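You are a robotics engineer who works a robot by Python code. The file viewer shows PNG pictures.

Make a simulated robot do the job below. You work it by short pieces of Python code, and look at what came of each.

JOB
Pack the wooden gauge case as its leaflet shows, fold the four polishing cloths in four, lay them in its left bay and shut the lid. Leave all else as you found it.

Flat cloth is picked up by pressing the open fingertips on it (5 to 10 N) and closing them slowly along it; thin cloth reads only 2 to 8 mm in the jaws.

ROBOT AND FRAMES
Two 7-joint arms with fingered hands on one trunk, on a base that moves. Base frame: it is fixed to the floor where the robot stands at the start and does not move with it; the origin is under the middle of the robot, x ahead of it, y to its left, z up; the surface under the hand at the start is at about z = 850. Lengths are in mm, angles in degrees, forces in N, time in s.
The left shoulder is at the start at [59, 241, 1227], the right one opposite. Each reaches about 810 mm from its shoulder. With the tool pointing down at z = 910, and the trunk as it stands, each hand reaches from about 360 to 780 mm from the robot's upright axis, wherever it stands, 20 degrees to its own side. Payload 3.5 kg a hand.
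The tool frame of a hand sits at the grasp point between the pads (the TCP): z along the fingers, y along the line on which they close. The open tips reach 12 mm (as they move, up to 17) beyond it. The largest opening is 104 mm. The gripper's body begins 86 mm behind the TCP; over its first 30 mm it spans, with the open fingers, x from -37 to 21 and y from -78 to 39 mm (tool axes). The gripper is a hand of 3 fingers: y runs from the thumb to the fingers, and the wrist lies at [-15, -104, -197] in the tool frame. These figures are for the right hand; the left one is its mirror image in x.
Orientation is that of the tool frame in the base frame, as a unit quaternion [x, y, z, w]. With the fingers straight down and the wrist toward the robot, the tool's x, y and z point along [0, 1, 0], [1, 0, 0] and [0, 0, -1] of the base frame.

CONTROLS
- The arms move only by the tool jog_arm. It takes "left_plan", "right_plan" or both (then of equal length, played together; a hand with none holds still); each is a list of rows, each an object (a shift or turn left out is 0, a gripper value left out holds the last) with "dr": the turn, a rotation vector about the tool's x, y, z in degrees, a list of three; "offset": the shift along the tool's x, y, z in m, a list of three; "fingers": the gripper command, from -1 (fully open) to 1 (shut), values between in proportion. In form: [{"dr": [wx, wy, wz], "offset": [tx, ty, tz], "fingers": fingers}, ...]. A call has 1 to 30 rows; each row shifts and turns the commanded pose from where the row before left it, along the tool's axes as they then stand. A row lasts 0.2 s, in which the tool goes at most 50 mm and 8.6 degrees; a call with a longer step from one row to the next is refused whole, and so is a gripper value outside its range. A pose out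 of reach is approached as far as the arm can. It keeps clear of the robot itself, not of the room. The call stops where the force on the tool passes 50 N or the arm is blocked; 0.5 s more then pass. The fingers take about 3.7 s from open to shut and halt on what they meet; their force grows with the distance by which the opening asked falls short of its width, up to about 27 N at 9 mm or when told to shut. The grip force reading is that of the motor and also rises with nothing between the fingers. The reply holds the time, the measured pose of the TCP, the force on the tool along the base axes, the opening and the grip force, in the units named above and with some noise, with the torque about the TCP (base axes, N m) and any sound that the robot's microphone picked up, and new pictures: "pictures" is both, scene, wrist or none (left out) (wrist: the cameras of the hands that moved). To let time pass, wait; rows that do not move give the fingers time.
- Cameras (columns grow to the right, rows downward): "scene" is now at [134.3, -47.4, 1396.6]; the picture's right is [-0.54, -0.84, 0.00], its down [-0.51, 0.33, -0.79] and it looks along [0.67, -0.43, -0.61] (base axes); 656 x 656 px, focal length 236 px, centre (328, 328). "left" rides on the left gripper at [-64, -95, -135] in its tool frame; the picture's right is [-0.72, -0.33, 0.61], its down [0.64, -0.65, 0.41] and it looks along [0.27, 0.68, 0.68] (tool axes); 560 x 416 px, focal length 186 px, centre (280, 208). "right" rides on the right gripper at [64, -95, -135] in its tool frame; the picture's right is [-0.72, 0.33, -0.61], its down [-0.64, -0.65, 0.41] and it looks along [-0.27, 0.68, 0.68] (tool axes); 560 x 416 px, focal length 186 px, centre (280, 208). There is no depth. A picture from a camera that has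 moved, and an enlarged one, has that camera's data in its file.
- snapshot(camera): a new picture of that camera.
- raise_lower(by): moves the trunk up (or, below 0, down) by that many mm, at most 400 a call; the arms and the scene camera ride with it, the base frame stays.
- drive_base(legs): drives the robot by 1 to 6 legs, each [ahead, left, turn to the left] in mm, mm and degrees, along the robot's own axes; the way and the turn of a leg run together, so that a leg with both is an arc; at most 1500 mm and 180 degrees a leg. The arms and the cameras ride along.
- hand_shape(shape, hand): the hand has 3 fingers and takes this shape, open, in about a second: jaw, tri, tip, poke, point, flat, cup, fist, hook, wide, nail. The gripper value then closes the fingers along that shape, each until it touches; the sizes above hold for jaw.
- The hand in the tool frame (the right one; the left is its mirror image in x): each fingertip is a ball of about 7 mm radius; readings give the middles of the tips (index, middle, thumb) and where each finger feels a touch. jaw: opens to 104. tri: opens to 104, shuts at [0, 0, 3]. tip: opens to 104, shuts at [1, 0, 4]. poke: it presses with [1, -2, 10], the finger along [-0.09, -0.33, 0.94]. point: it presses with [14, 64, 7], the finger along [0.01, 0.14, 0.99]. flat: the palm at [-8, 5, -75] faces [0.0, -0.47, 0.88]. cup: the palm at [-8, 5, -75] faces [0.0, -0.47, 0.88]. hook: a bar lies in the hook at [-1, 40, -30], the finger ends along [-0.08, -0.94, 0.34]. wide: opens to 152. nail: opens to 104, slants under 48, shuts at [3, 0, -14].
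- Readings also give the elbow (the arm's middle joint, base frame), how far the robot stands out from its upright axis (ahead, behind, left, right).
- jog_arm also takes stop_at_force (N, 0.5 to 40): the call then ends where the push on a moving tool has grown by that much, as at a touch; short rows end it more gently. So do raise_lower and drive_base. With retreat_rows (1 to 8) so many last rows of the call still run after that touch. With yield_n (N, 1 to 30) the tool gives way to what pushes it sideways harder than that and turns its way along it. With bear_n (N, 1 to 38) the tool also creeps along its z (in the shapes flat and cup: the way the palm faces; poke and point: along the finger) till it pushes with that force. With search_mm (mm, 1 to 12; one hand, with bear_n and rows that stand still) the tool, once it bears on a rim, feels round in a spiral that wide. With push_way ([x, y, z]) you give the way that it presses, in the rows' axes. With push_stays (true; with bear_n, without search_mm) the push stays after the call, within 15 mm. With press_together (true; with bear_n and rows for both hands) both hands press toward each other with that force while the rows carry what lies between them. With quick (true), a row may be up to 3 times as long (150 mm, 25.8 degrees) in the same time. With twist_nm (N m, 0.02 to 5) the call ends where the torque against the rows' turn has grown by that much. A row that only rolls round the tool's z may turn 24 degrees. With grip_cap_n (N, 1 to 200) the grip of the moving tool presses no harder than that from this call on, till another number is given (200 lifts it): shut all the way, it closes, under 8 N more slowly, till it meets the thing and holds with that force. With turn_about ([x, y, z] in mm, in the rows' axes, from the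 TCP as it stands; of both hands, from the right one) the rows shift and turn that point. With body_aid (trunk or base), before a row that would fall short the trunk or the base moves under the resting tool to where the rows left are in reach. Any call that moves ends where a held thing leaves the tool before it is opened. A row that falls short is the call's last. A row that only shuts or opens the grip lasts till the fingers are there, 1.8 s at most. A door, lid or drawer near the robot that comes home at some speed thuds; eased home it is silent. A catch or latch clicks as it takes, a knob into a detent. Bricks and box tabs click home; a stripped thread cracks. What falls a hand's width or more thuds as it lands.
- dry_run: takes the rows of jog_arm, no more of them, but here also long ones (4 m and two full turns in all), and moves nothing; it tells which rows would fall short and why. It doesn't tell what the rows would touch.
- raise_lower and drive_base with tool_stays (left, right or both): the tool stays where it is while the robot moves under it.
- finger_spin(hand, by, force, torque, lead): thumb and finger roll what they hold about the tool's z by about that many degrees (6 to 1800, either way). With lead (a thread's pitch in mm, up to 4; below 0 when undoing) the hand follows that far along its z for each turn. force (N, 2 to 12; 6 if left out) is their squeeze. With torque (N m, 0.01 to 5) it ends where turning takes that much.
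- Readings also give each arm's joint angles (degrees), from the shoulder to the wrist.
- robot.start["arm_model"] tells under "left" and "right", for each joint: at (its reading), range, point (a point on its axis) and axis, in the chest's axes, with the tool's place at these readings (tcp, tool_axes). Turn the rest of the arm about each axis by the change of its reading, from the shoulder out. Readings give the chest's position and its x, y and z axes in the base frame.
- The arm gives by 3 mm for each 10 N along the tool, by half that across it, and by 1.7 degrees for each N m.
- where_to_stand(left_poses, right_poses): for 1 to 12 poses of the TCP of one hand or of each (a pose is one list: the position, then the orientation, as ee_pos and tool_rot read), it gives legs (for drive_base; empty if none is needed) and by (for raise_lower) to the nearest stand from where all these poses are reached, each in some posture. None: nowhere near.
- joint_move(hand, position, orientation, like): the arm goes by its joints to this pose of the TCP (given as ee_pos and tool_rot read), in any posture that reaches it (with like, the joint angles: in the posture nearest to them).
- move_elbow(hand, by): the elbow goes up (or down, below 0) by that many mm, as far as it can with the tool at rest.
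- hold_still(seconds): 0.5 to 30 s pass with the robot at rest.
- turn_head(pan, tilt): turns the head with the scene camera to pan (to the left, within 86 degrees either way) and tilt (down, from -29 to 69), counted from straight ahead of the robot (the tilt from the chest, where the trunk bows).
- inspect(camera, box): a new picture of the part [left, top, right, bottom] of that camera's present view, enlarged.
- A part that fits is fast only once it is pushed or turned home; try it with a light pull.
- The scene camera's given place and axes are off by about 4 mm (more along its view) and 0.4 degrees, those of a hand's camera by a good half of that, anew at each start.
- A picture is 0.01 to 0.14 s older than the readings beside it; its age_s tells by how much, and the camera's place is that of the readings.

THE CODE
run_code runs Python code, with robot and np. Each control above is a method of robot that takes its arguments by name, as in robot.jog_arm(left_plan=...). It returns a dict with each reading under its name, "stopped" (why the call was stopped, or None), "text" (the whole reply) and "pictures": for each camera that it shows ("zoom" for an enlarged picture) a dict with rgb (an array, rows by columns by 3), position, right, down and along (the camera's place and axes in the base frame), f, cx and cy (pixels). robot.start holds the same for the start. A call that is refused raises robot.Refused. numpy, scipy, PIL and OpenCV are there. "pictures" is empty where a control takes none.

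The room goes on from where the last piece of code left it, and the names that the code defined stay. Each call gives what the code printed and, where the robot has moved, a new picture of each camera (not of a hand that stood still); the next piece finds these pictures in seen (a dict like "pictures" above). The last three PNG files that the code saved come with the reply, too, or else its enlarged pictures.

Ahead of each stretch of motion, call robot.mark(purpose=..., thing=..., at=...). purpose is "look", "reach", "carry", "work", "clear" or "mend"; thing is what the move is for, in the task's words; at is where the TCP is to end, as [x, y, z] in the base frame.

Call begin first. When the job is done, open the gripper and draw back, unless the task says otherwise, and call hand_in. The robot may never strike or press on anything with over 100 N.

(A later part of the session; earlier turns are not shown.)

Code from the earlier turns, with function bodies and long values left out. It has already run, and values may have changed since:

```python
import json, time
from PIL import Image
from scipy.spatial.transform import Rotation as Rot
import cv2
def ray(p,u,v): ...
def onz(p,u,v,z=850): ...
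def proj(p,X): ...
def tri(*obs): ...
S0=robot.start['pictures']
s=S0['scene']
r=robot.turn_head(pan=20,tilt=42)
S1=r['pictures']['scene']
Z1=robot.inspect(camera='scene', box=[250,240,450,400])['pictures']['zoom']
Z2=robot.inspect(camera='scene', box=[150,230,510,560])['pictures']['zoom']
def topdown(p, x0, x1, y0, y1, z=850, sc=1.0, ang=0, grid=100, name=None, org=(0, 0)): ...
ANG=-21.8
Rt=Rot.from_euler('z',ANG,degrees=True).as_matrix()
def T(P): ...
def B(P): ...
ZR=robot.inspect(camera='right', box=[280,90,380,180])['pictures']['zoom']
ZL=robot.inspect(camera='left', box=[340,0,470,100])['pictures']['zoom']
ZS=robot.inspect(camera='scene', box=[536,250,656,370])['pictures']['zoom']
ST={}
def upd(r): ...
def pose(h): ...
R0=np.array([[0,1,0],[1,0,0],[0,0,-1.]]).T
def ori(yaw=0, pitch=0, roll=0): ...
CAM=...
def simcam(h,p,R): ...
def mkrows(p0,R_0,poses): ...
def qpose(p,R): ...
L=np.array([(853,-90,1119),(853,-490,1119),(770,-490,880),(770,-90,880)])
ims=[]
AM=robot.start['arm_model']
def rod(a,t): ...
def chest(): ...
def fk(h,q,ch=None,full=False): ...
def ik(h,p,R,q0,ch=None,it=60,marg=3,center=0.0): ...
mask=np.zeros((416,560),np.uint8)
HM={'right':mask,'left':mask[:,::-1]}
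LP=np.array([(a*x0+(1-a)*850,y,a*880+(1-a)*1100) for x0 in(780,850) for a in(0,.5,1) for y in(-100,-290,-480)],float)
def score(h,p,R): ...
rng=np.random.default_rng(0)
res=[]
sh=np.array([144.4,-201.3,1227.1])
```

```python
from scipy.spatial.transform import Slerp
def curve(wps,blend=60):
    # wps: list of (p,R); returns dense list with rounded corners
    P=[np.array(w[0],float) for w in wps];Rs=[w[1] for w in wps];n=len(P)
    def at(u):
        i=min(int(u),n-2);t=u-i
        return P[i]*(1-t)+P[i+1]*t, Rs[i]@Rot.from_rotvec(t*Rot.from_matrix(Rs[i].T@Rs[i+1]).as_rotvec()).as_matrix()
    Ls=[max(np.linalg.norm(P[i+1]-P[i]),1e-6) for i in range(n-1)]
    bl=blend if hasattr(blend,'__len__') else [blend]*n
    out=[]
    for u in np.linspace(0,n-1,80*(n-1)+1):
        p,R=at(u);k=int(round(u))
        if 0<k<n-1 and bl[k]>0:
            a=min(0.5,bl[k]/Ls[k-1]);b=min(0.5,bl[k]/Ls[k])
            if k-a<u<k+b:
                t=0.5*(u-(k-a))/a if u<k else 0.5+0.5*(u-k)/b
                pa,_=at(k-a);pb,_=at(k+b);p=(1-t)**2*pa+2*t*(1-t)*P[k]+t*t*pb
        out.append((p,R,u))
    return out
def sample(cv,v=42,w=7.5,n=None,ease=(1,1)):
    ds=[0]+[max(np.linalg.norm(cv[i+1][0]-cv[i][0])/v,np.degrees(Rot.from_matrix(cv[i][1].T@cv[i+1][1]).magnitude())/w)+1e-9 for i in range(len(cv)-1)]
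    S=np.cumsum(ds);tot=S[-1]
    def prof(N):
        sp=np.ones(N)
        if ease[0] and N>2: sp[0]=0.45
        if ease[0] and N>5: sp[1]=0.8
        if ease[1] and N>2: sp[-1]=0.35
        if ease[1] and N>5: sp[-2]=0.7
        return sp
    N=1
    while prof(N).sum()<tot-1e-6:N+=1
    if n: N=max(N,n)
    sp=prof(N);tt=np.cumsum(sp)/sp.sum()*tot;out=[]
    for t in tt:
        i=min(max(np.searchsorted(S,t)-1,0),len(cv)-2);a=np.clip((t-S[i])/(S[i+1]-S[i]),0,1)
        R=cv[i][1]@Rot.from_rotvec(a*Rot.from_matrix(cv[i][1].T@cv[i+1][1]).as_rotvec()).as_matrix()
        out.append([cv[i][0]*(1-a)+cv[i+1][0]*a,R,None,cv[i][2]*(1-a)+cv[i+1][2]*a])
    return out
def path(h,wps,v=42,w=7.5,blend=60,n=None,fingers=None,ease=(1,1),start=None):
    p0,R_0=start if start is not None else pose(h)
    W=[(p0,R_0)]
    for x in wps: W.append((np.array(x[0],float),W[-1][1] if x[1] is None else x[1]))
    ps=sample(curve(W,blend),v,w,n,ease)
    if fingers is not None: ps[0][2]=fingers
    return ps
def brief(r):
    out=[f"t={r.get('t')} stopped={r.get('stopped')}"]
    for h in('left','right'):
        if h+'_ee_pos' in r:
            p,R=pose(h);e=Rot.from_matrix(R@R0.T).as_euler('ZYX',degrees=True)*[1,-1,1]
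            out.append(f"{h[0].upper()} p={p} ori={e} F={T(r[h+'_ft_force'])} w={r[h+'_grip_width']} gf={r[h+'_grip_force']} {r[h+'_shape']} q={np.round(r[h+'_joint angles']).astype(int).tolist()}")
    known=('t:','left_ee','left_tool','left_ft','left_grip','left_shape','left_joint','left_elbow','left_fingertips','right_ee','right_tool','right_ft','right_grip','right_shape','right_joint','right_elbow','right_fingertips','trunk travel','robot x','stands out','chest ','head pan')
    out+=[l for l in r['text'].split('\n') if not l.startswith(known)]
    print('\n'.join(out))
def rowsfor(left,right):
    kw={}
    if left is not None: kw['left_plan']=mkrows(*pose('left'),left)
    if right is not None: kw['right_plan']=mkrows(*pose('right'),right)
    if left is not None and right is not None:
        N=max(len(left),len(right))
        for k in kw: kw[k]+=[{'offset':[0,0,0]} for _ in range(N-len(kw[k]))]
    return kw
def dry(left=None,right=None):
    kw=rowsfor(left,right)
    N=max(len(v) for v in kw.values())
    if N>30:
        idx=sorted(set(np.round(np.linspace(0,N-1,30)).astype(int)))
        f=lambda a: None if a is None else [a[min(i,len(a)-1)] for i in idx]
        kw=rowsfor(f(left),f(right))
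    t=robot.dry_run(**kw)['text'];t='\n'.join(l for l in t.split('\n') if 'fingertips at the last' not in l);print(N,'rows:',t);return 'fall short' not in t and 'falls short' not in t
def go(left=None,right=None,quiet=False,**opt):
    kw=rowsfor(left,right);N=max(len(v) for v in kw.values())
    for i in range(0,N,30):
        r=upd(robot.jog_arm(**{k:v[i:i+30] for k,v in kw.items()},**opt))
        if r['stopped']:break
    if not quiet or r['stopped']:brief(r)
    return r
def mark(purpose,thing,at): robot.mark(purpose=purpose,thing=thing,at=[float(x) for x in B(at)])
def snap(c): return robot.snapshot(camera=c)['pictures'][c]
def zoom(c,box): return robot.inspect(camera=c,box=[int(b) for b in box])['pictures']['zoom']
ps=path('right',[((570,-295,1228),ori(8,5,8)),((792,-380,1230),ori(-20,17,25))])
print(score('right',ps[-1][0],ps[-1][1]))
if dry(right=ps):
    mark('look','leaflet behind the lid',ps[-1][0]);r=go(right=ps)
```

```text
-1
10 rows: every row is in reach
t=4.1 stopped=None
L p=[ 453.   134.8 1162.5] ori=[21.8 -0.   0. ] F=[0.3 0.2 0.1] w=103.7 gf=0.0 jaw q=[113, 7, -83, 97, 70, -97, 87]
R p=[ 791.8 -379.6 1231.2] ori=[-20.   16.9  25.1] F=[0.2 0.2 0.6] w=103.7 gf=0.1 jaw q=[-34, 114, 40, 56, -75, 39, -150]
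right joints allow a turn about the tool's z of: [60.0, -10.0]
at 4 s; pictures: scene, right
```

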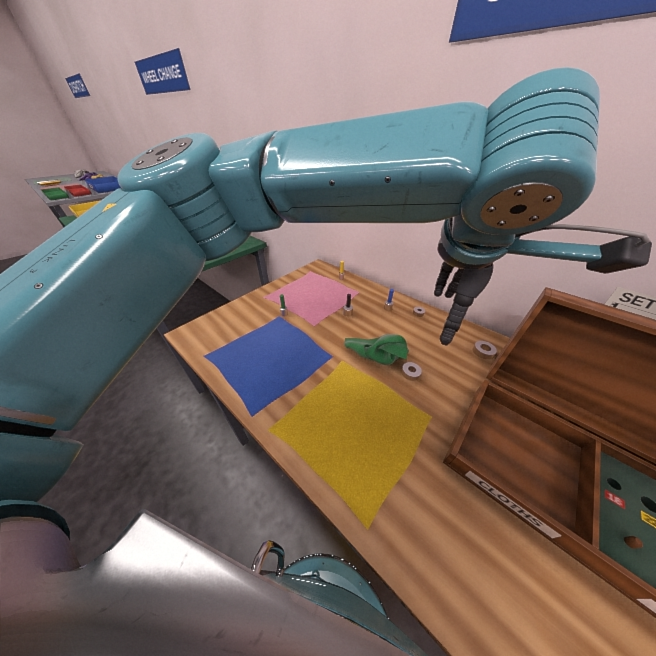

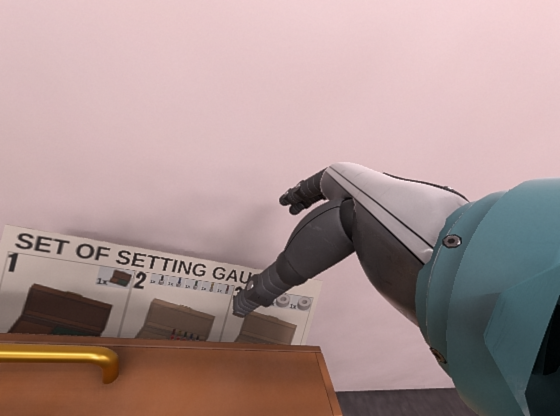

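```python
PR=snap('right')
print(T(PR['position']))
for uv in [(0,334),(118,339),(320,346),(340,416)]: print(T(onz(PR,*uv,1141)))
X,e=tri((ZR,224,85),(ZS,445,201),(PR,4,225));print('leaflet TL',T(X),e)
ZA=zoom('right',[0,225,140,345]);ZB=zoom('right',[110,245,240,350]);ZC=zoom('right',[210,260,330,355])
```

```text
[ 666.3 -332.  1347.5]
[ 745.1 -197.9 1141. ]
[ 745.4 -271.  1141. ]
[ 747.6 -459.3 1141. ]
[ 695.9 -463.3 1141. ]
leaflet TL [ 860.5  -90.7 1116.4] [3.4, 2.6, 2.4]
at 4 s; pictures: 021_zoom.png, 022_zoom.png, 023_zoom.png
```

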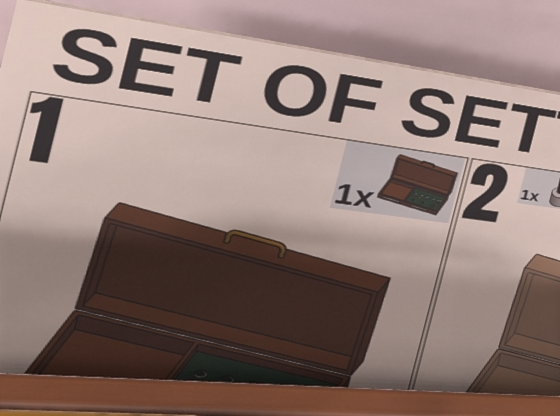

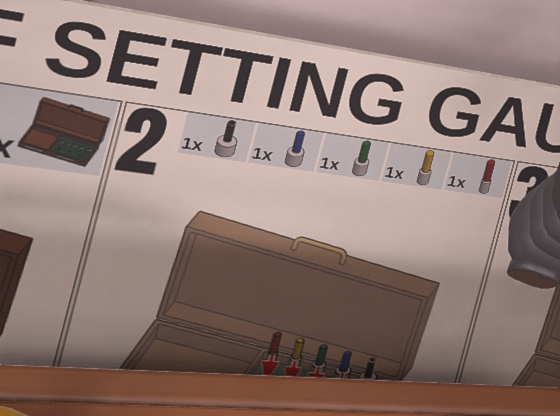

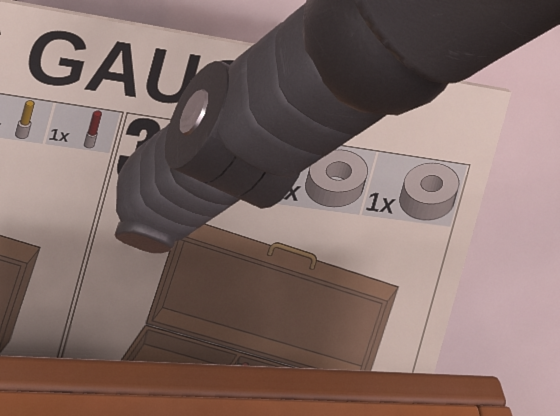

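```python
X,e=tri((ZL,337,22),(ZS,430,303),(ZR,180,154),(ZA,45,110));print('1',T(X),e)
X,e=tri((ZS,421,283),(ZR,183,138),(ZA,31,92));print('panel corner',T(X),e)
# leaflet plane from line directions
def planen(p,a,b):
    n=np.cross(ray(p,*a)[1],ray(p,*b)[1]);return n/np.linalg.norm(n)
ns=np.array([planen(ZA,(31,92),(0,228)),planen(ZA,(468,158),(411,388)),planen(ZB,(512,162),(458,380)),planen(ZC,(470,164),(413,372))])
d=np.linalg.svd(ns)[2][-1];print('leaflet up dir',T(d)*100)
up=T(d)*np.sign(d[2]);nrm=np.cross([0,1,0],up);TLc=np.array([858,-90,1117.])
def onplane(p,u,v):
    o,dd=ray(p,u,v);o=T(o);dd=T(dd);return o+dd*((TLc-o)@nrm)/(dd@nrm)
print(onplane(ZC,509,90),onplane(ZC,413,372),onplane(ZA,411,388),onplane(ZA,468,158))
LP=np.array([TLc+[0,y+90,0]-up*a for a in(130,190,255) for y in(-100,-290,-480)]);print(LP)
def score(h,p,R):
    c=simcam(h,p,R);d=LP-c['position'];w=d@c['along']
    if (w<=10).any():return -1
    uv=proj(c,LP)
    if (uv[:,0]<4).any() or (uv[:,0]>555).any() or (uv[:,1]<4).any() or (uv[:,1]>411).any():return -1
    if HM[h][uv[:,1].astype(int),uv[:,0].astype(int)].any():return -1
    o=c['position']
    if o[0]<747:
        zc=o[2]+d[:,2]*(747-o[0])/d[:,0]
        if (zc<1141).any():return -1
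    J=np.stack([proj(c,LP+up)-uv,proj(c,LP+[0,1,0])-uv],-1)
    return np.linalg.svd(J,compute_uv=False)[:,1].min()*6
res=[]
for i in range(200000):
    p=rng.uniform([720,-480,1200],[850,-200,1300]);o=rng.uniform([-70,-20,-30],[20,25,35])
    R=ori(*o)
    if np.linalg.norm(p+R@[-15,-104,-197]-sh)>574:continue
    sc=score('right',p,R)
    if sc>0:res.append((sc,p,o))
res.sort(key=lambda a:-a[0]);print(len(res))
for sc,p,o in res[:15]:
    q,e1,e2=ik('right',p,ori(*o),ST['right_joint angles']);print(round(sc,2),p,o,simcam('right',p,ori(*o))['position'],q,round(e1,1))
```

```text
1 [ 840.9 -105.9 1084.1] [5.3, 2.1, 3.2, 4.7]
panel corner [ 845.6  -99.7 1089.8] [2.9, 3.3, 2.5]
leaflet up dir [49.2 -0.5 87.1]
[ 855.9 -510.2 1113.4] [ 798.5 -500.9 1011.8] [ 797.8 -231.8 1010.4] [ 843.8 -232.6 1091.8]
[[ 794.   -99.3 1003.8]
 [ 794.  -289.3 1003.8]
 [ 794.  -479.3 1003.8]
 [ 764.5  -99.   951.6]
 [ 764.5 -289.   951.6]
 [ 764.5 -479.   951.6]
 [ 732.5  -98.7  895. ]
 [ 732.5 -288.7  895. ]
 [ 732.5 -478.7  895. ]]
139
1.52 [ 827.5 -211.8 1272.6] [-29.7   0.   34. ] [ 733.9 -184.1 1420.2] [ -48.   140.9   45.7   33.7  -61.    53.5 -129.1] 0.1
1.47 [ 829.6 -210.3 1248.6] [-30.3   1.3  30.8] [ 737.7 -172.8 1395.1] [ -48.1  140.5   43.2   38.4  -64.9   51.  -125.1] 0.2
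1.45 [ 837.7 -202.  1204.3] [-24.9   3.9  21.9] [ 746.3 -149.5 1346.6] [ -54.2  143.8   43.3   34.4  -65.5   50.2 -132.9] 0.0
1.43 [ 823.4 -253.9 1224.1] [-33.8  -1.4  30.6] [ 739.9 -214.5 1375.2] [ -47.6  135.7   41.4   40.6  -65.2   51.  -124.3] 0.0
1.37 [ 835.9 -226.4 1225.2] [-33.1  -0.2  29.5] [ 751.  -183.8 1374.6] [ -51.8  141.2   43.    34.   -63.8   51.8 -125.6] 0.0
1.33 [ 818.8 -241.3 1201. ] [-29.6   4.4  18.5] [ 735.4 -173.5 1341.7] [ -46.9  138.8   37.1   46.3  -73.8   50.7 -122.9] 0.2
1.33 [ 818.6 -247.5 1230.2] [-31.5   0.5  24.6] [ 737.5 -195.4 1378.7] [ -47.5  138.7   41.    38.6  -66.8   54.5 -127.7] 0.1
1.3 [ 821.7 -226.5 1203.2] [-28.4   0.9  20.5] [ 742.2 -169.1 1350.7] [ -50.8  141.2   41.    38.3  -67.    53.8 -129.4] 0.2
1.29 [ 815.7 -257.3 1231.5] [-29.9   6.2  15.6] [ 732.8 -180.3 1367.7] [ -45.2  140.3   37.2   42.2  -74.1   54.8 -127.1] 0.2
1.29 [ 822.7 -211.3 1208.8] [-23.8   6.   12.4] [ 735.9 -136.2 1343.6] [ -51.1  144.    43.    39.6  -75.7   55.1 -130.5] 0.0
1.28 [ 829.8 -209.3 1207. ] [-29.2   0.6  22.5] [ 749.1 -155.7 1355.2] [ -53.3  143.9   42.4   33.9  -65.2   54.  -128.9] 0.0
1.28 [ 814.3 -213.3 1224.6] [-31.2   0.5  24. ] [ 733.7 -160.4 1373.1] [ -46.1  140.4   39.6   44.6  -69.7   53.5 -120.6] 0.0
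1.27 [ 808.6 -295.6 1229.5] [-31.7   1.4  17.1] [ 735.9 -225.6 1374.9] [ -47.9  138.6   39.8   32.8  -67.6   59.5 -136. ] 0.1
1.26 [ 811.6 -291.1 1205.2] [-32.4   4.   13.7] [ 739.1 -209.3 1344.5] [ -47.   138.    36.2   40.9  -73.7   55.6 -128.3] 0.1
1.26 [ 814.2 -254.2 1241.9] [-36.6  -2.1  28.1] [ 738.2 -206.6 1394.6] [ -45.1  137.8   40.1   40.   -67.2   56.  -121. ] 0.3
at 4 s; pictures: none, as the robot has not moved
```

```python
ps=path('right',[((820,-272,1215),ori(-33.5,0,26))])
print(score('right',ps[-1][0],ps[-1][1]),simcam('right',ps[-1][0],ps[-1][1])['position'])
if dry(right=ps):
    mark('look','leaflet behind the lid',ps[-1][0]);r=go(right=ps)
    PR2=snap('right')
    # rectify leaflet
    def rect(p,sc=3):
        ys=-70-np.arange(int(460*sc))/sc;aa=-10+np.arange(int(320*sc))/sc
        A,Y=np.meshgrid(aa,ys,indexing='ij')
        P=TLc+np.stack([0*Y,Y+90,0*Y],-1)-A[...,None]*up
        uv=proj(p,B(P.reshape(-1,3))).reshape(*A.shape,2).astype(np.float32)
        return cv2.remap(np.ascontiguousarray(p['rgb']),uv[...,0]-.5,uv[...,1]-.5,cv2.INTER_CUBIC)
    uv=proj(PR2,B(np.array([TLc,TLc+[0,-420,0],TLc-up*260,TLc-up*260+[0,-420,0]])));print(uv)
    lo=np.maximum(uv.min(0),0);hi=np.minimum(uv.max(0),[560,416])
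    Z=zoom('right',[*lo,*hi]);Image.fromarray(rect(Z)).save('leaf.png');Image.fromarray(Z['rgb']).save('leafz.png')
```

```text
1.3826119198689497 [ 739.9 -220.9 1364.4]
5 rows: every row is in reach
t=5.6 stopped=None
L p=[ 453.   134.7 1162.6] ori=[21.8 -0.   0. ] F=[ 0.6  0.4 -0.6] w=103.7 gf=0.0 jaw q=[113, 7, -83, 97, 70, -97, 87]
R p=[ 819.9 -272.6 1213.8] ori=[-33.2  -0.   25.7] F=[-0.2 -0.4  0.6] w=103.7 gf=0.2 jaw q=[-48, 135, 42, 40, -68, 53, -127]
right joints allow a turn about the tool's z of: [20.0, -30.0]
[[ 92.6 272.3]
 [380.8 241.5]
 [131.7 406.9]
 [349.2 339.2]]
at 6 s; pictures: scene, right, leaf.png, leafz.png
```

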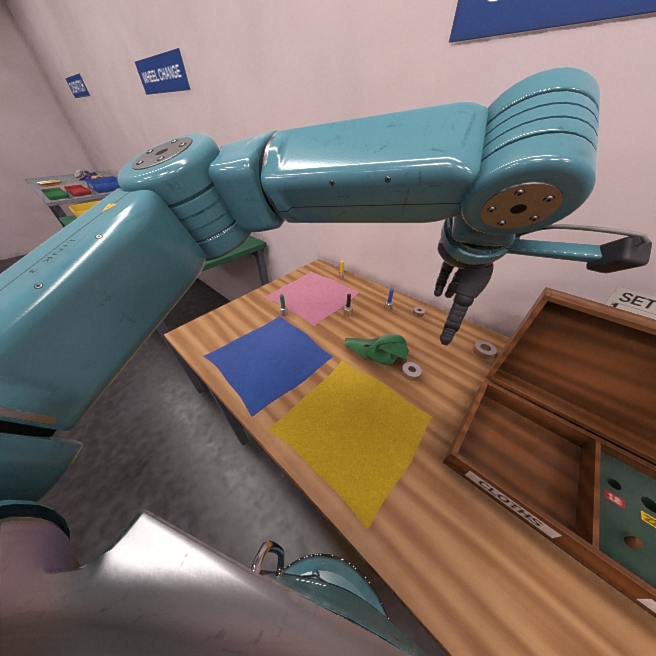

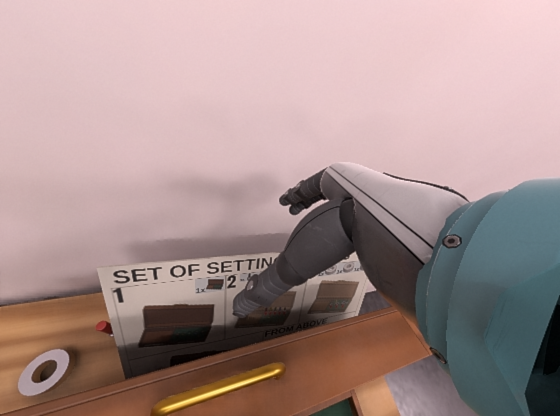

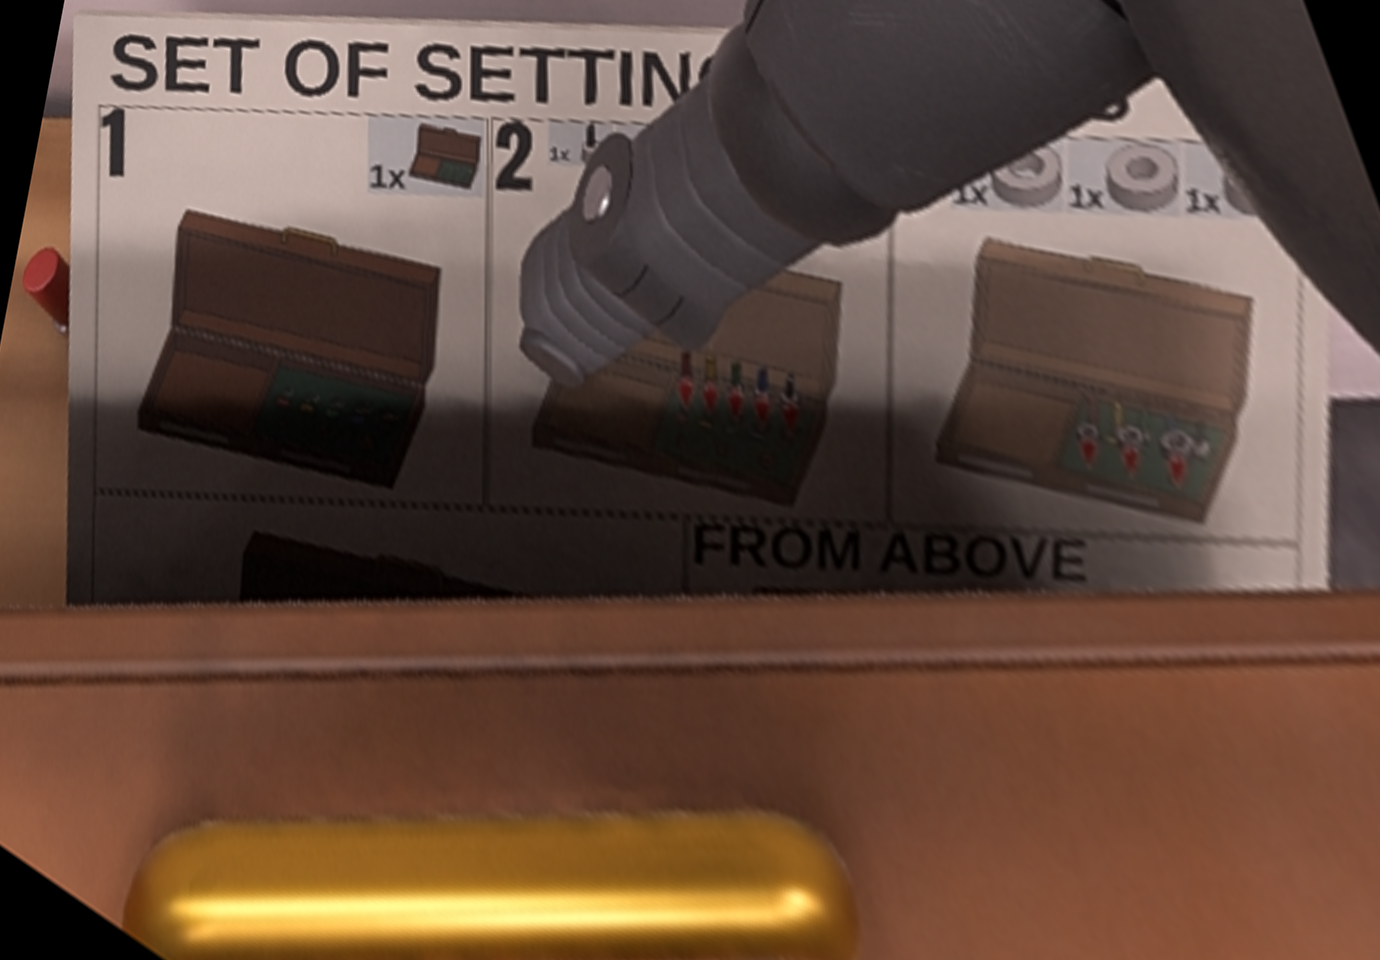

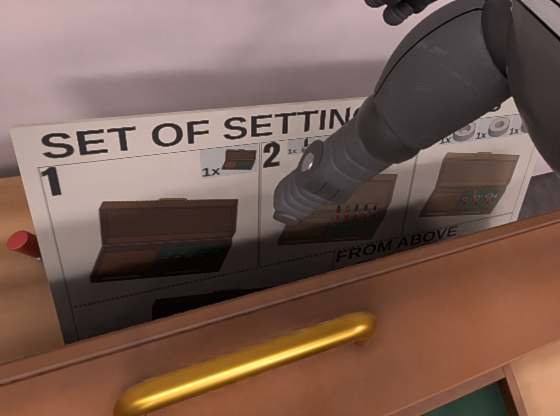

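```python
Z3=zoom('right',[292,262,372,330]);Z4=zoom('right',[225,280,315,345]);ZRED=zoom('right',[10,290,150,400])
def gam(a,g=0.55): return (255*(a/255.)**g).astype(np.uint8)
Image.fromarray(gam(Z3['rgb'])).resize((1120,832),Image.LANCZOS).save('a.png');Image.fromarray(gam(Z4['rgb'])).resize((1120,832),Image.LANCZOS).save('b.png');Image.fromarray(ZRED['rgb']).save('c.png')
```

```text
at 6 s; pictures: a.png, b.png, c.png
```

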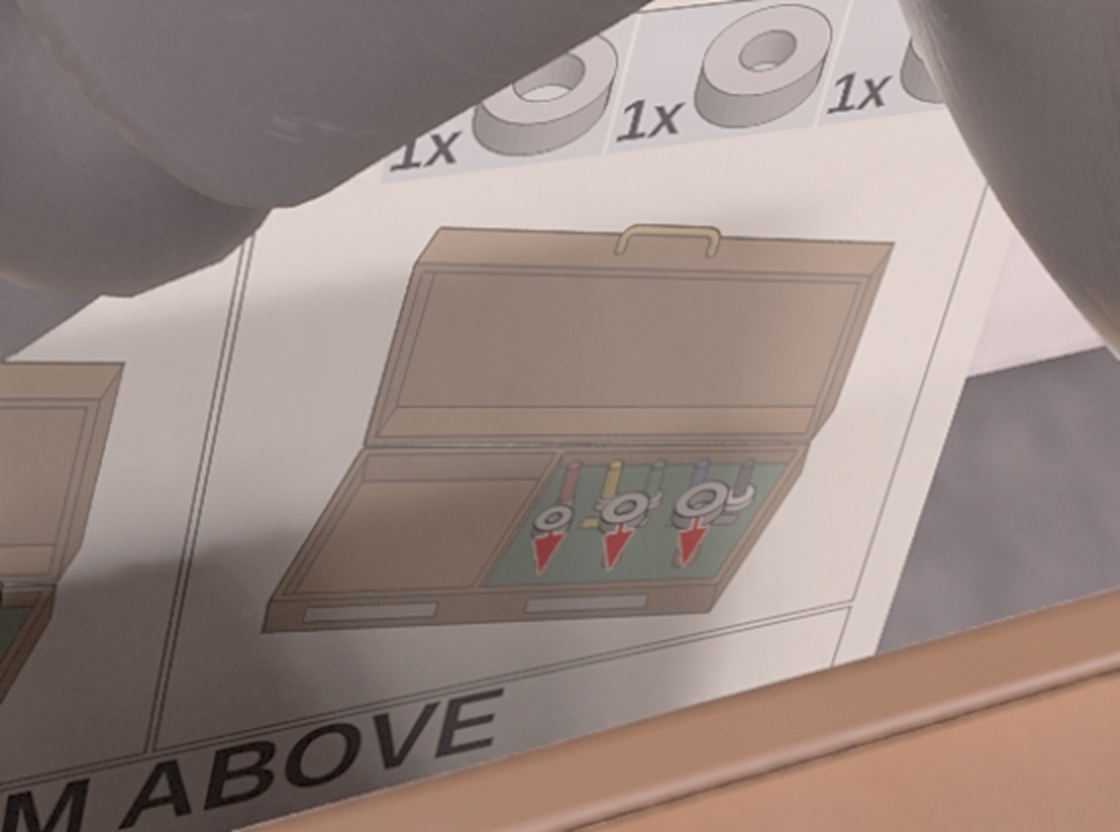

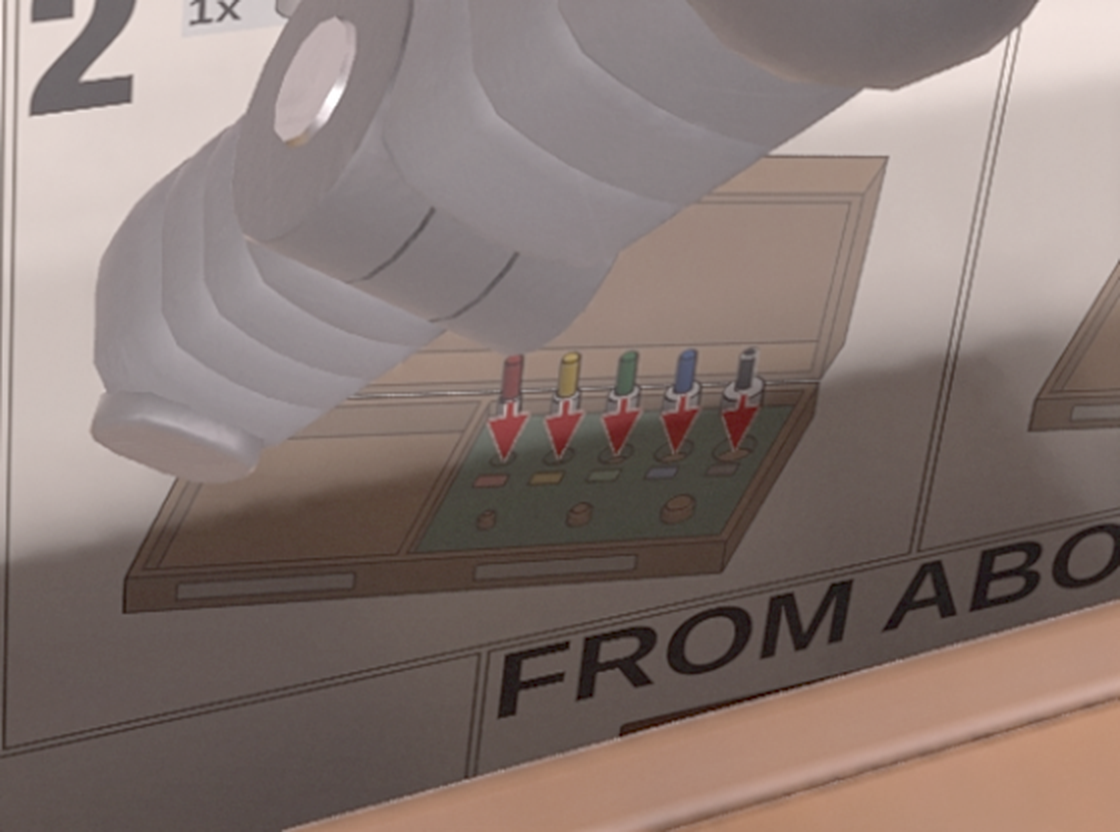

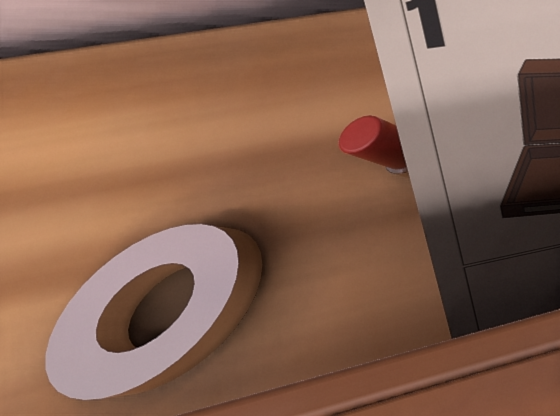

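```python
for z in(920,930,940): print('red top',T(onz(ZRED,361,134,z)))
print('big ring',T(onz(ZRED,143,310,868)))
for n,top,bot in [('yellow',(302,137),(300,193)),('green',(104,247),(112,311)),('black',(325,245),(322,309)),('blue',(465,230),(454,291))]:
    b=T(onz(Z1,*bot,850));o,d=ray(Z1,*top);o=T(o);d=T(d);t=np.linalg.norm((b-o)[:2])/np.linalg.norm(d[:2]);print(n,b,o+d*t)
ZT=zoom('scene',[200,470,480,656])
for n,p,o in [('yellow',(845,655,915),(0,0,0)),('red',(830,-45,915),(-90,0,0)),('red',(830,-45,915),(-30,0,-45))]:
    w=robot.where_to_stand(left_poses=[qpose(p,ori(*o))]);print(n,w['text'])
```

```text
red top [850.4 -28.1 920. ]
red top [847.9 -32.4 930. ]
red top [845.4 -36.8 940. ]
big ring [807.7  55.4 868. ]
yellow [849.8 652.8 850. ] [849.4 653.2 931.6]
green [513.2 646.3 850. ] [515.  645.1 934.8]
black [671.7 474.7 850. ] [670.7 476.1 935.1]
blue [798.7 382.4 850. ] [797.8 384.3 931.8]
yellow legs: [[225.0, 375.0, 0.0], [0.0, 0.0, -60.0]]
by: 0.0
red legs: [[75.0, 0.0, 0.0], [0.0, 0.0, -90.0]]
by: 0.0
red legs: [[75.0, 0.0, 0.0], [0.0, 0.0, -90.0]]
by: 0.0
at 6 s; pictures: scene, 032_zoom.png
```

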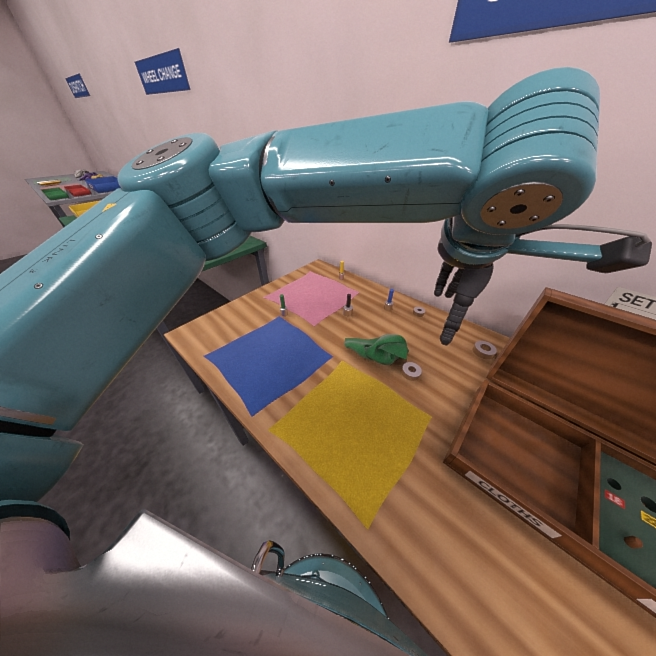

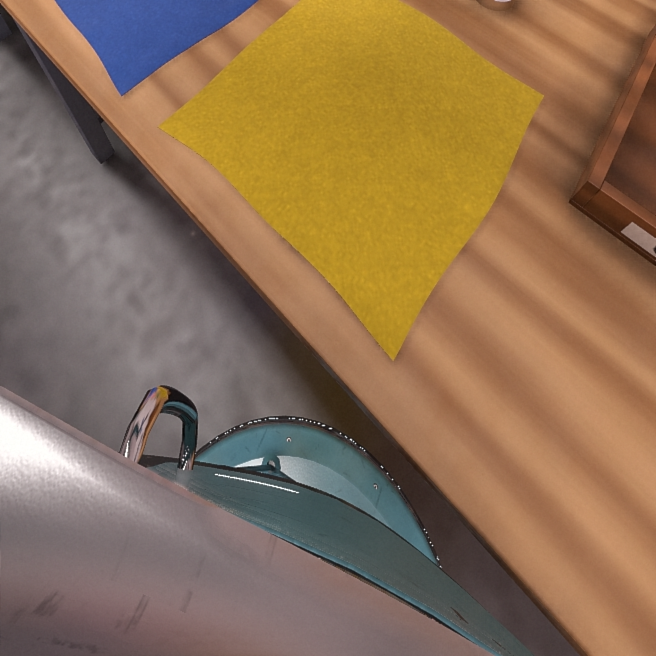

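```python
for x in(720,760,800,850,900):
    p=T([x,241,915]);R=ori(21.8,0,0)
    t=robot.dry_run(left_plan=mkrows(*pose('left'),[(p,R)]))['text'].split('\n')[0];print(x,t)
    print('   ',robot.where_to_stand(left_poses=[qpose(p,R)])['text'].replace('\n',' '))
for z in(700,500,300):
    p=T([700,241,z]);R=ori(21.8,0,0)
    print(z,robot.where_to_stand(left_poses=[qpose(p,R)])['text'].replace('\n',' '))
print(ST['stands out'],ST['chest position'],ST['trunk travel left (down, up)'])
```

```text
720 every row is in reach
    legs: [[0.0, 0.0, -15.0]] by: -100.0
760 left hand would fall short: row 1 (row 1: the arm is stretched; short by 36.0 mm and 0.0 degrees; the last pose is in reach with the trunk moved by -200.0 mm; with body_aid the robot looks for a place from which the rows are in reach)
    legs: [[0.0, 0.0, -30.0]] by: -100.0
800 left hand would fall short: row 1 (row 1: the arm is stretched; short by 90.0 mm and 0.0 degrees; the last pose is in reach with the trunk moved by -200.0 mm; with body_aid the robot looks for a place from which the rows are in reach)
    legs: [[150.0, 75.0, 0.0], [0.0, 0.0, -15.0]] by: 0.0
850 left hand would fall short: row 1 (row 1: the arm is stretched; short by 154.0 mm and 0.0 degrees; no clear posture reaches the last pose from here; it does with the base 100.0 mm ahead and 0.0 to the left and the trunk moved by -150.0; with body_aid the robot looks for a place from which the rows are in reach)
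    legs: [[150.0, 75.0, 0.0], [0.0, 0.0, -30.0]] by: 0.0
900 left hand would fall short: row 1 (row 1: the arm is stretched; short by 214.0 mm and 0.0 degrees; no clear posture reaches the last pose from here; it does with the base 200.0 mm ahead and 0.0 to the left and the trunk moved by -150.0; with body_aid the robot looks for a place from which the rows are in reach)
    legs: [[150.0, 75.0, 0.0], [0.0, 0.0, -30.0]] by: 0.0
700 legs: [] by: -300.0
500 legs: [] by: -300.0
300 legs: [[0.0, 300.0, 0.0], [0.0, 0.0, -60.0]] by: -300.0
[710.0, 240.0, 310.0, 640.0] [39.3, -0.1, 1229.2] [-323.0, 431.0]
at 6 s; pictures: scene
```

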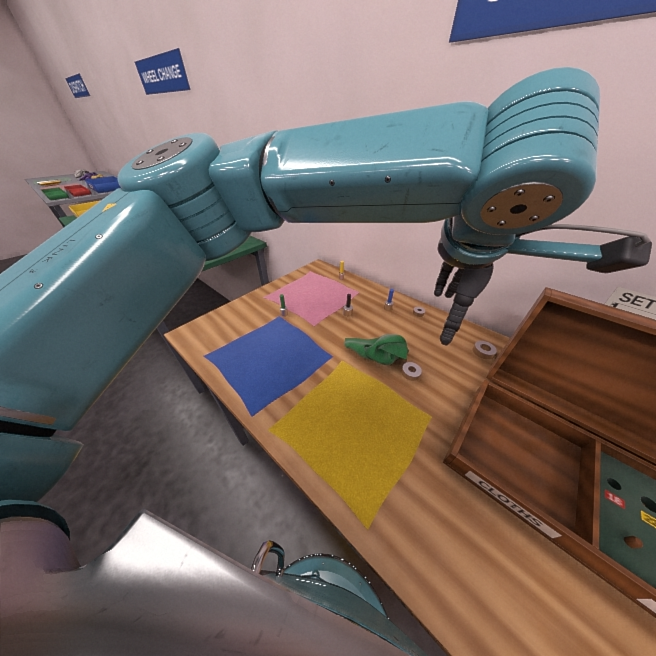

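```python
def chest_at(bx,by,hd,dz=0):
    Rz=Rot.from_euler('z',hd,degrees=True).as_matrix()
    return np.array([bx,by,0])+Rz@np.array([44.3,0,1229.3+dz]),Rz@Rot.from_euler('y',6.28,degrees=True).as_matrix()
def sols(h,p,R,ch,step=10):
    # analytic-ish sweep: seeds over swivel, both wrist branches
    out=[]
    for s3 in(-120,-90,-60,-30,0,30,60):
        for br in(1,-1):
            q0=[30-0.6*s3,40,s3,80,-80*br,70*br,-90*br if br>0 else 40]
            q,e1,e2=ik(h,np.array(p,float),R,q0,ch,it=40)
            if e1<1 and e2<0.5:
                m=np.minimum(q-AM[h]['range'][:,0],AM[h]['range'][:,1]-q).min();el=fk(h,q,ch,True)[2][3]
                out.append((m,q,el))
    return out
ch=chest_at(0,0,0)
t0=time.time()
for p in[(570,-50,920),(450,-130,860),(360,-130,860),(650,-240,860)]:
    for yaw in(-30,0,30,60,90):
        so=sols('right',p,ori(yaw),ch);txt=''
        for br in(1,-1):
            c=[x for x in so if np.sign(x[1][5])==br and x[2][2]>1000]
            if c:
                b=max(c,key=lambda x:x[0]);txt+=f" | m{b[0]:.0f} {np.round(b[1]).astype(int)} el{np.round(b[2]).astype(int)}"
            else: txt+=' | none'
        print(p,yaw,txt)
print(time.time()-t0)
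```

```text
(570, -50, 920) -30  | m30 [  96    7 -111   80 -123   81  -67] el[ 367 -251 1215] | m29 [  98    6 -114   80   59  -79  114] el[ 367 -247 1225]
(570, -50, 920) 0  | m33 [  94   18 -108   90 -131   65  -92] el[ 359 -308 1207] | m43 [ 86  20 -97  90  43 -71  81] el[ 352 -315 1171]
(570, -50, 920) 30  | m40 [  89   26 -101   89 -124   48 -132] el[ 345 -346 1187] | m49 [ 84  26 -93  89  54 -52  44] el[ 340 -349 1164]
(570, -50, 920) 60  | m8 [  45  -10   -6   78 -156   92  136] el[ 274 -188 1015] | m49 [ 81  26 -86  78  84 -48 -11] el[ 338 -347 1152]
(570, -50, 920) 90  | m18 [  58   -5  -11   56 -138   97  110] el[ 316 -209 1062] | m41 [ 85  18 -92  56 117 -59 -63] el[ 355 -305 1170]
(450, -130, 860) -30  | m25 [  88   25 -116  114 -139   90  -49] el[ 344 -344 1176] | m27 [  91   24 -119  114   42  -88  133] el[ 348 -339 1187]
(450, -130, 860) 0  | m14 [ 101   29 -132  120 -150   65  -62] el[ 340 -366 1229] | m24 [  74   40 -100  120   25  -77   93] el[ 294 -411 1128]
(450, -130, 860) 30  | m17 [  60   48  -82  118 -147   57 -131] el[ 247 -445 1099] | m26 [ 54  47 -74 118  33 -60  44] el[ 236 -442 1080]
(450, -130, 860) 60  | m17 [ 101   42 -130  108 -118   18 -155] el[ 305 -424 1227] | m36 [ 54  48 -69 108  63 -50  -5] el[ 236 -445 1084]
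(450, -130, 860) 90  | none | m49 [ 55  41 -64  95  88 -63 -50] el[ 256 -420 1076]
(360, -130, 860) -30  | m14 [  99   15 -133  129 -134   91  -23] el[ 362 -296 1220] | m14 [  86   23 -120  129   38 -101  145] el[ 344 -337 1162]
(360, -130, 860) 0  | m6 [  97   28 -135  136 -158   81  -51] el[ 341 -362 1212] | m8 [  69   41 -105  136   15  -90  101] el[ 278 -419 1108]
(360, -130, 860) 30  | m5 [  31   49  -60  135 -159   71 -136] el[ 168 -452 1037] | m9 [  86   48 -122  135   16  -58   84] el[ 276 -450 1173]
(360, -130, 860) 60  | m16 [  75   57 -104  128 -136   38 -153] el[ 237 -478 1152] | m16 [  90   53 -121  128   37  -32   39] el[ 261 -467 1189]
(360, -130, 860) 90  | none | m27 [ 49  52 -67 117  80 -57 -37] el[ 213 -461 1082]
(650, -240, 860) -30  | m35 [  87   26 -110   66 -129   59  -89] el[ 343 -346 1173] | m50 [ 81  27 -97  66  43 -64  86] el[ 334 -352 1148]
(650, -240, 860) 0  | m38 [  84   34 -103   69 -126   42 -124] el[ 322 -386 1163] | m56 [ 67  33 -71  69  42 -53  43] el[ 301 -383 1103]
(650, -240, 860) 30  | none | m56 [ 75  35 -85  58  84 -38  -9] el[ 311 -389 1134]
(650, -240, 860) 60  | m8 [  69    7   17   22 -156   75  100] el[ 342 -284 1114] | m20 [ 76  20 -71  22 108 -60 -73] el[ 342 -316 1132]
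(650, -240, 860) 90  | none | none
1.4764437675476074
at 6 s; pictures: none, as the robot has not moved
```

```python
def base():
    x,y,hd=ST['robot x, y, heading'];p=T([x,y,0]);return p[0],p[1],hd-ANG
def RB(p):
    bx,by,hd=base();return np.array([bx,by,0])+Rot.from_euler('z',hd,degrees=True).as_matrix()@np.array(p,float)
print(base())
hd=base()[2]
pl=path('left',[(RB((500,200,1070)),ori(hd-90))])
pr=path('right',[((680,-275,1240),ori(-20,0,12)),((540,-250,1230),ori(0,0,0))],n=len(pl))
if dry(left=pl,right=pr):
    mark('reach','green plug gauge',pl[-1][0]);r=go(left=pl,right=pr)
```

```text
(np.float64(-4.1039391490561945), np.float64(-2.933885386453247), 21.7)
14 rows: every row is in reach
t=8.9 stopped=None
L p=[ 386.4  368.  1069.7] ori=[-68.4   0.3   0. ] F=[ 0.6 -0.2  0.2] w=103.7 gf=0.0 jaw q=[88, 48, -70, 88, 113, -80, -51]
R p=[ 540.3 -248.2 1228.9] ori=[-0.4  0.5 -0.1] F=[0.5 0.3 0.1] w=103.7 gf=0.0 jaw q=[12, 105, 25, 116, -92, 86, -128]
left joints allow a turn about the tool's z of: [120.0, -230.0]
right joints allow a turn about the tool's z of: [120.0, -30.0]
at 9 s; pictures: scene, right, left
```

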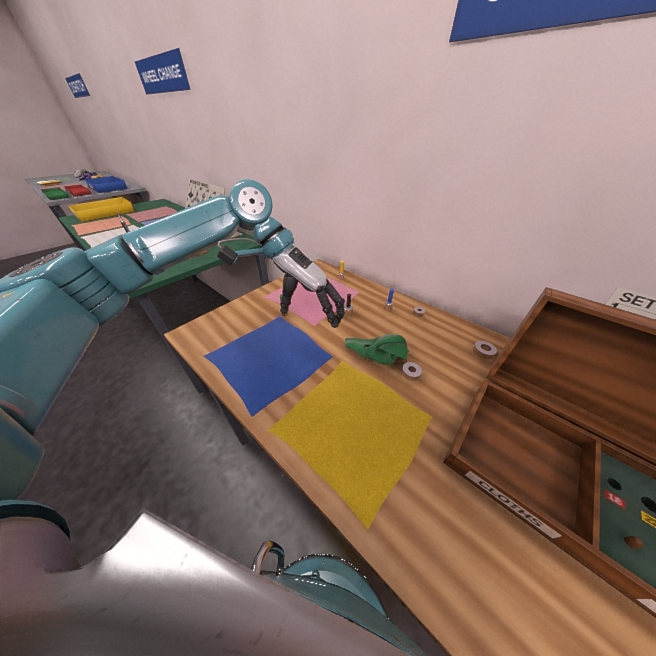

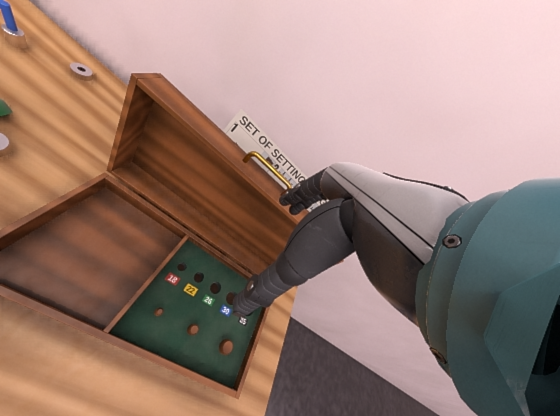

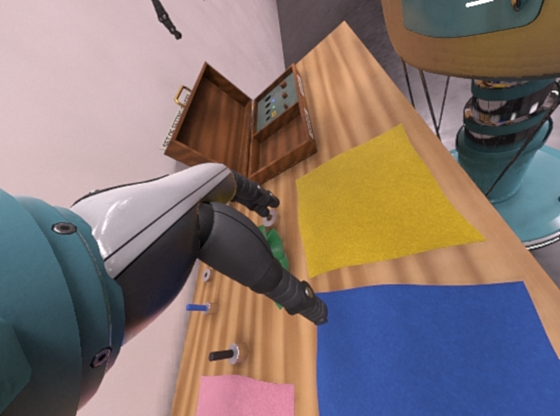

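```python
PL=snap('left');PRa=snap('right')
ZT=zoom('left',[360,0,560,260])
im=cv2.resize(PL['rgb'],None,fx=2.5,fy=2.5,interpolation=cv2.INTER_CUBIC)
bx,by,hd=base()
for z in(300,500,700,850,950,1050):
    for rad,col in((100,(255,255,0)),):
        a=np.linspace(0,2*np.pi,60);P=np.stack([bx+rad*np.cos(a),by+rad*np.sin(a),z+0*a],-1)
        uv=proj(PL,B(P))*2.5;cv2.polylines(im,[uv.astype(np.int32)],True,col,1)
        c=proj(PL,B([bx,by,z]))*2.5;cv2.circle(im,tuple(c.astype(int)),3,(255,0,0),-1);cv2.putText(im,str(z),tuple(c.astype(int)),0,0.5,(255,255,255),1)
Image.fromarray(im).save('a.png');Image.fromarray(ZT['rgb']).save('b.png')
print(T(onz(PL,345,21)),T(onz(PL,555,310)), T(PL['position']))
```

```text
[ 196.8 -581.5  850. ] [202.5 427.1 850. ] [ 293.4  432.4 1204. ]
at 9 s; pictures: a.png, b.png
```

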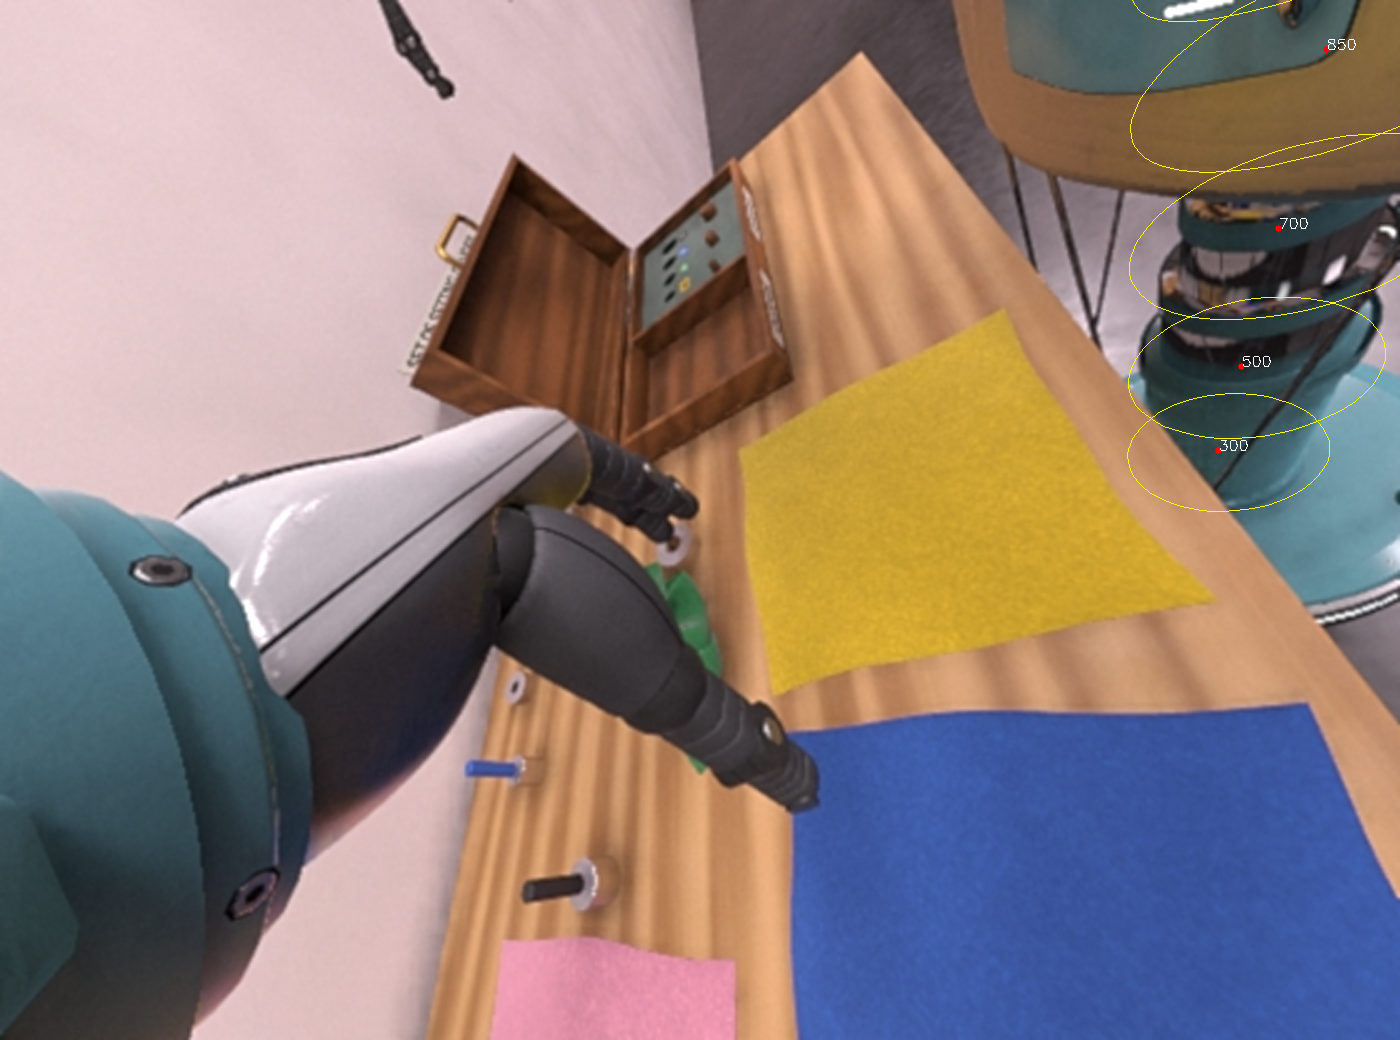

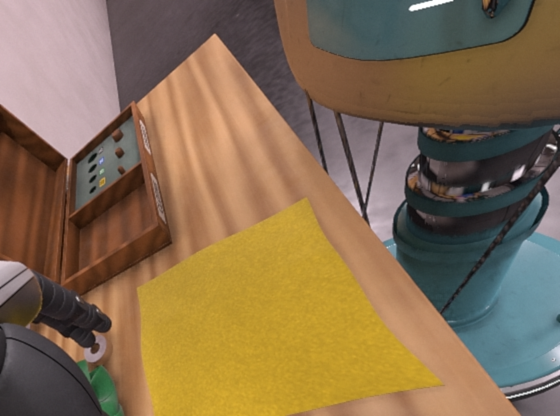

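```python
for a,b,c in [((402,124),(369,528),(273,571)),((296,181),(432,417),(270,420)),((310,277),(342,361),(152,441)),((485,240),(270,429),(78,632))]:
    X,e=tri((PL,*a),(S1,*b),(s,*c));print(T(X),e)
def ony(p,u,v,y):
    o,d=ray(p,u,v);return o+d*(y-o[1])/d[1]
for uv in[(400,56),(383,0),(440,73),(500,78),(559,75),(517,8),(530,25),(405,28)]:
    print(uv,[ (np.round(ony(PL,*uv,y))).tolist() for y in(-130,-60,0,60,130)])
```

```text
[222.4  77.7 850.6] [2.1, 3.5, 4.1]
[495.   82.7 849.9] [1.7, 3.9, 3.8]
[483.  349.  858.8] [0.4, 3.3, 3.0]
[215.1 346.  855.5] [4.3, 2.4, 5.6]
(400, 56) [[130.0, -130.0, 895.0], [180.0, -60.0, 946.0], [223.0, 0.0, 990.0], [266.0, 60.0, 1034.0], [317.0, 130.0, 1085.0]]
(383, 0) [[142.0, -130.0, 1012.0], [190.0, -60.0, 1044.0], [231.0, 0.0, 1071.0], [273.0, 60.0, 1099.0], [321.0, 130.0, 1130.0]]
(440, 73) [[40.0, -130.0, 768.0], [105.0, -60.0, 840.0], [161.0, 0.0, 902.0], [217.0, 60.0, 964.0], [282.0, 130.0, 1036.0]]
(500, 78) [[-143.0, -130.0, 580.0], [-48.0, -60.0, 683.0], [34.0, 0.0, 772.0], [116.0, 60.0, 861.0], [211.0, 130.0, 964.0]]
(559, 75) [[-375.0, -130.0, 373.0], [-241.0, -60.0, 511.0], [-126.0, 0.0, 629.0], [-12.0, 60.0, 747.0], [122.0, 130.0, 884.0]]
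(517, 8) [[-150.0, -130.0, 760.0], [-53.0, -60.0, 833.0], [29.0, 0.0, 896.0], [112.0, 60.0, 960.0], [209.0, 130.0, 1033.0]]
(530, 25) [[-200.0, -130.0, 681.0], [-95.0, -60.0, 767.0], [-5.0, 0.0, 842.0], [85.0, 60.0, 916.0], [190.0, 130.0, 1003.0]]
(405, 28) [[110.0, -130.0, 937.0], [164.0, -60.0, 981.0], [209.0, 0.0, 1019.0], [255.0, 60.0, 1057.0], [309.0, 130.0, 1101.0]]
at 9 s; pictures: none, as the robot has not moved
```

```python
ZH1=zoom('right',[135,250,265,370])
ZCa=zoom('right',[0,150,290,410])
print('legs',T(onz(S1,205,393,0)),T(onz(S1,243,443,0)),T(onz(Z2,93,324,0)),T(onz(Z2,172,419,0)))
print('table corner',T(onz(Z2,27,218,850)),T(onz(Z2,307,81,850)))
```

```text
legs [ 228.9 1290.1    0. ] [214.7 816.1   0. ] [ 211.6 1311.5    0. ] [213.7 801.    0. ]
table corner [180.7 860.6 850. ] [919.4 860.4 850. ]
at 9 s; pictures: 057_zoom.png, 058_zoom.png
```

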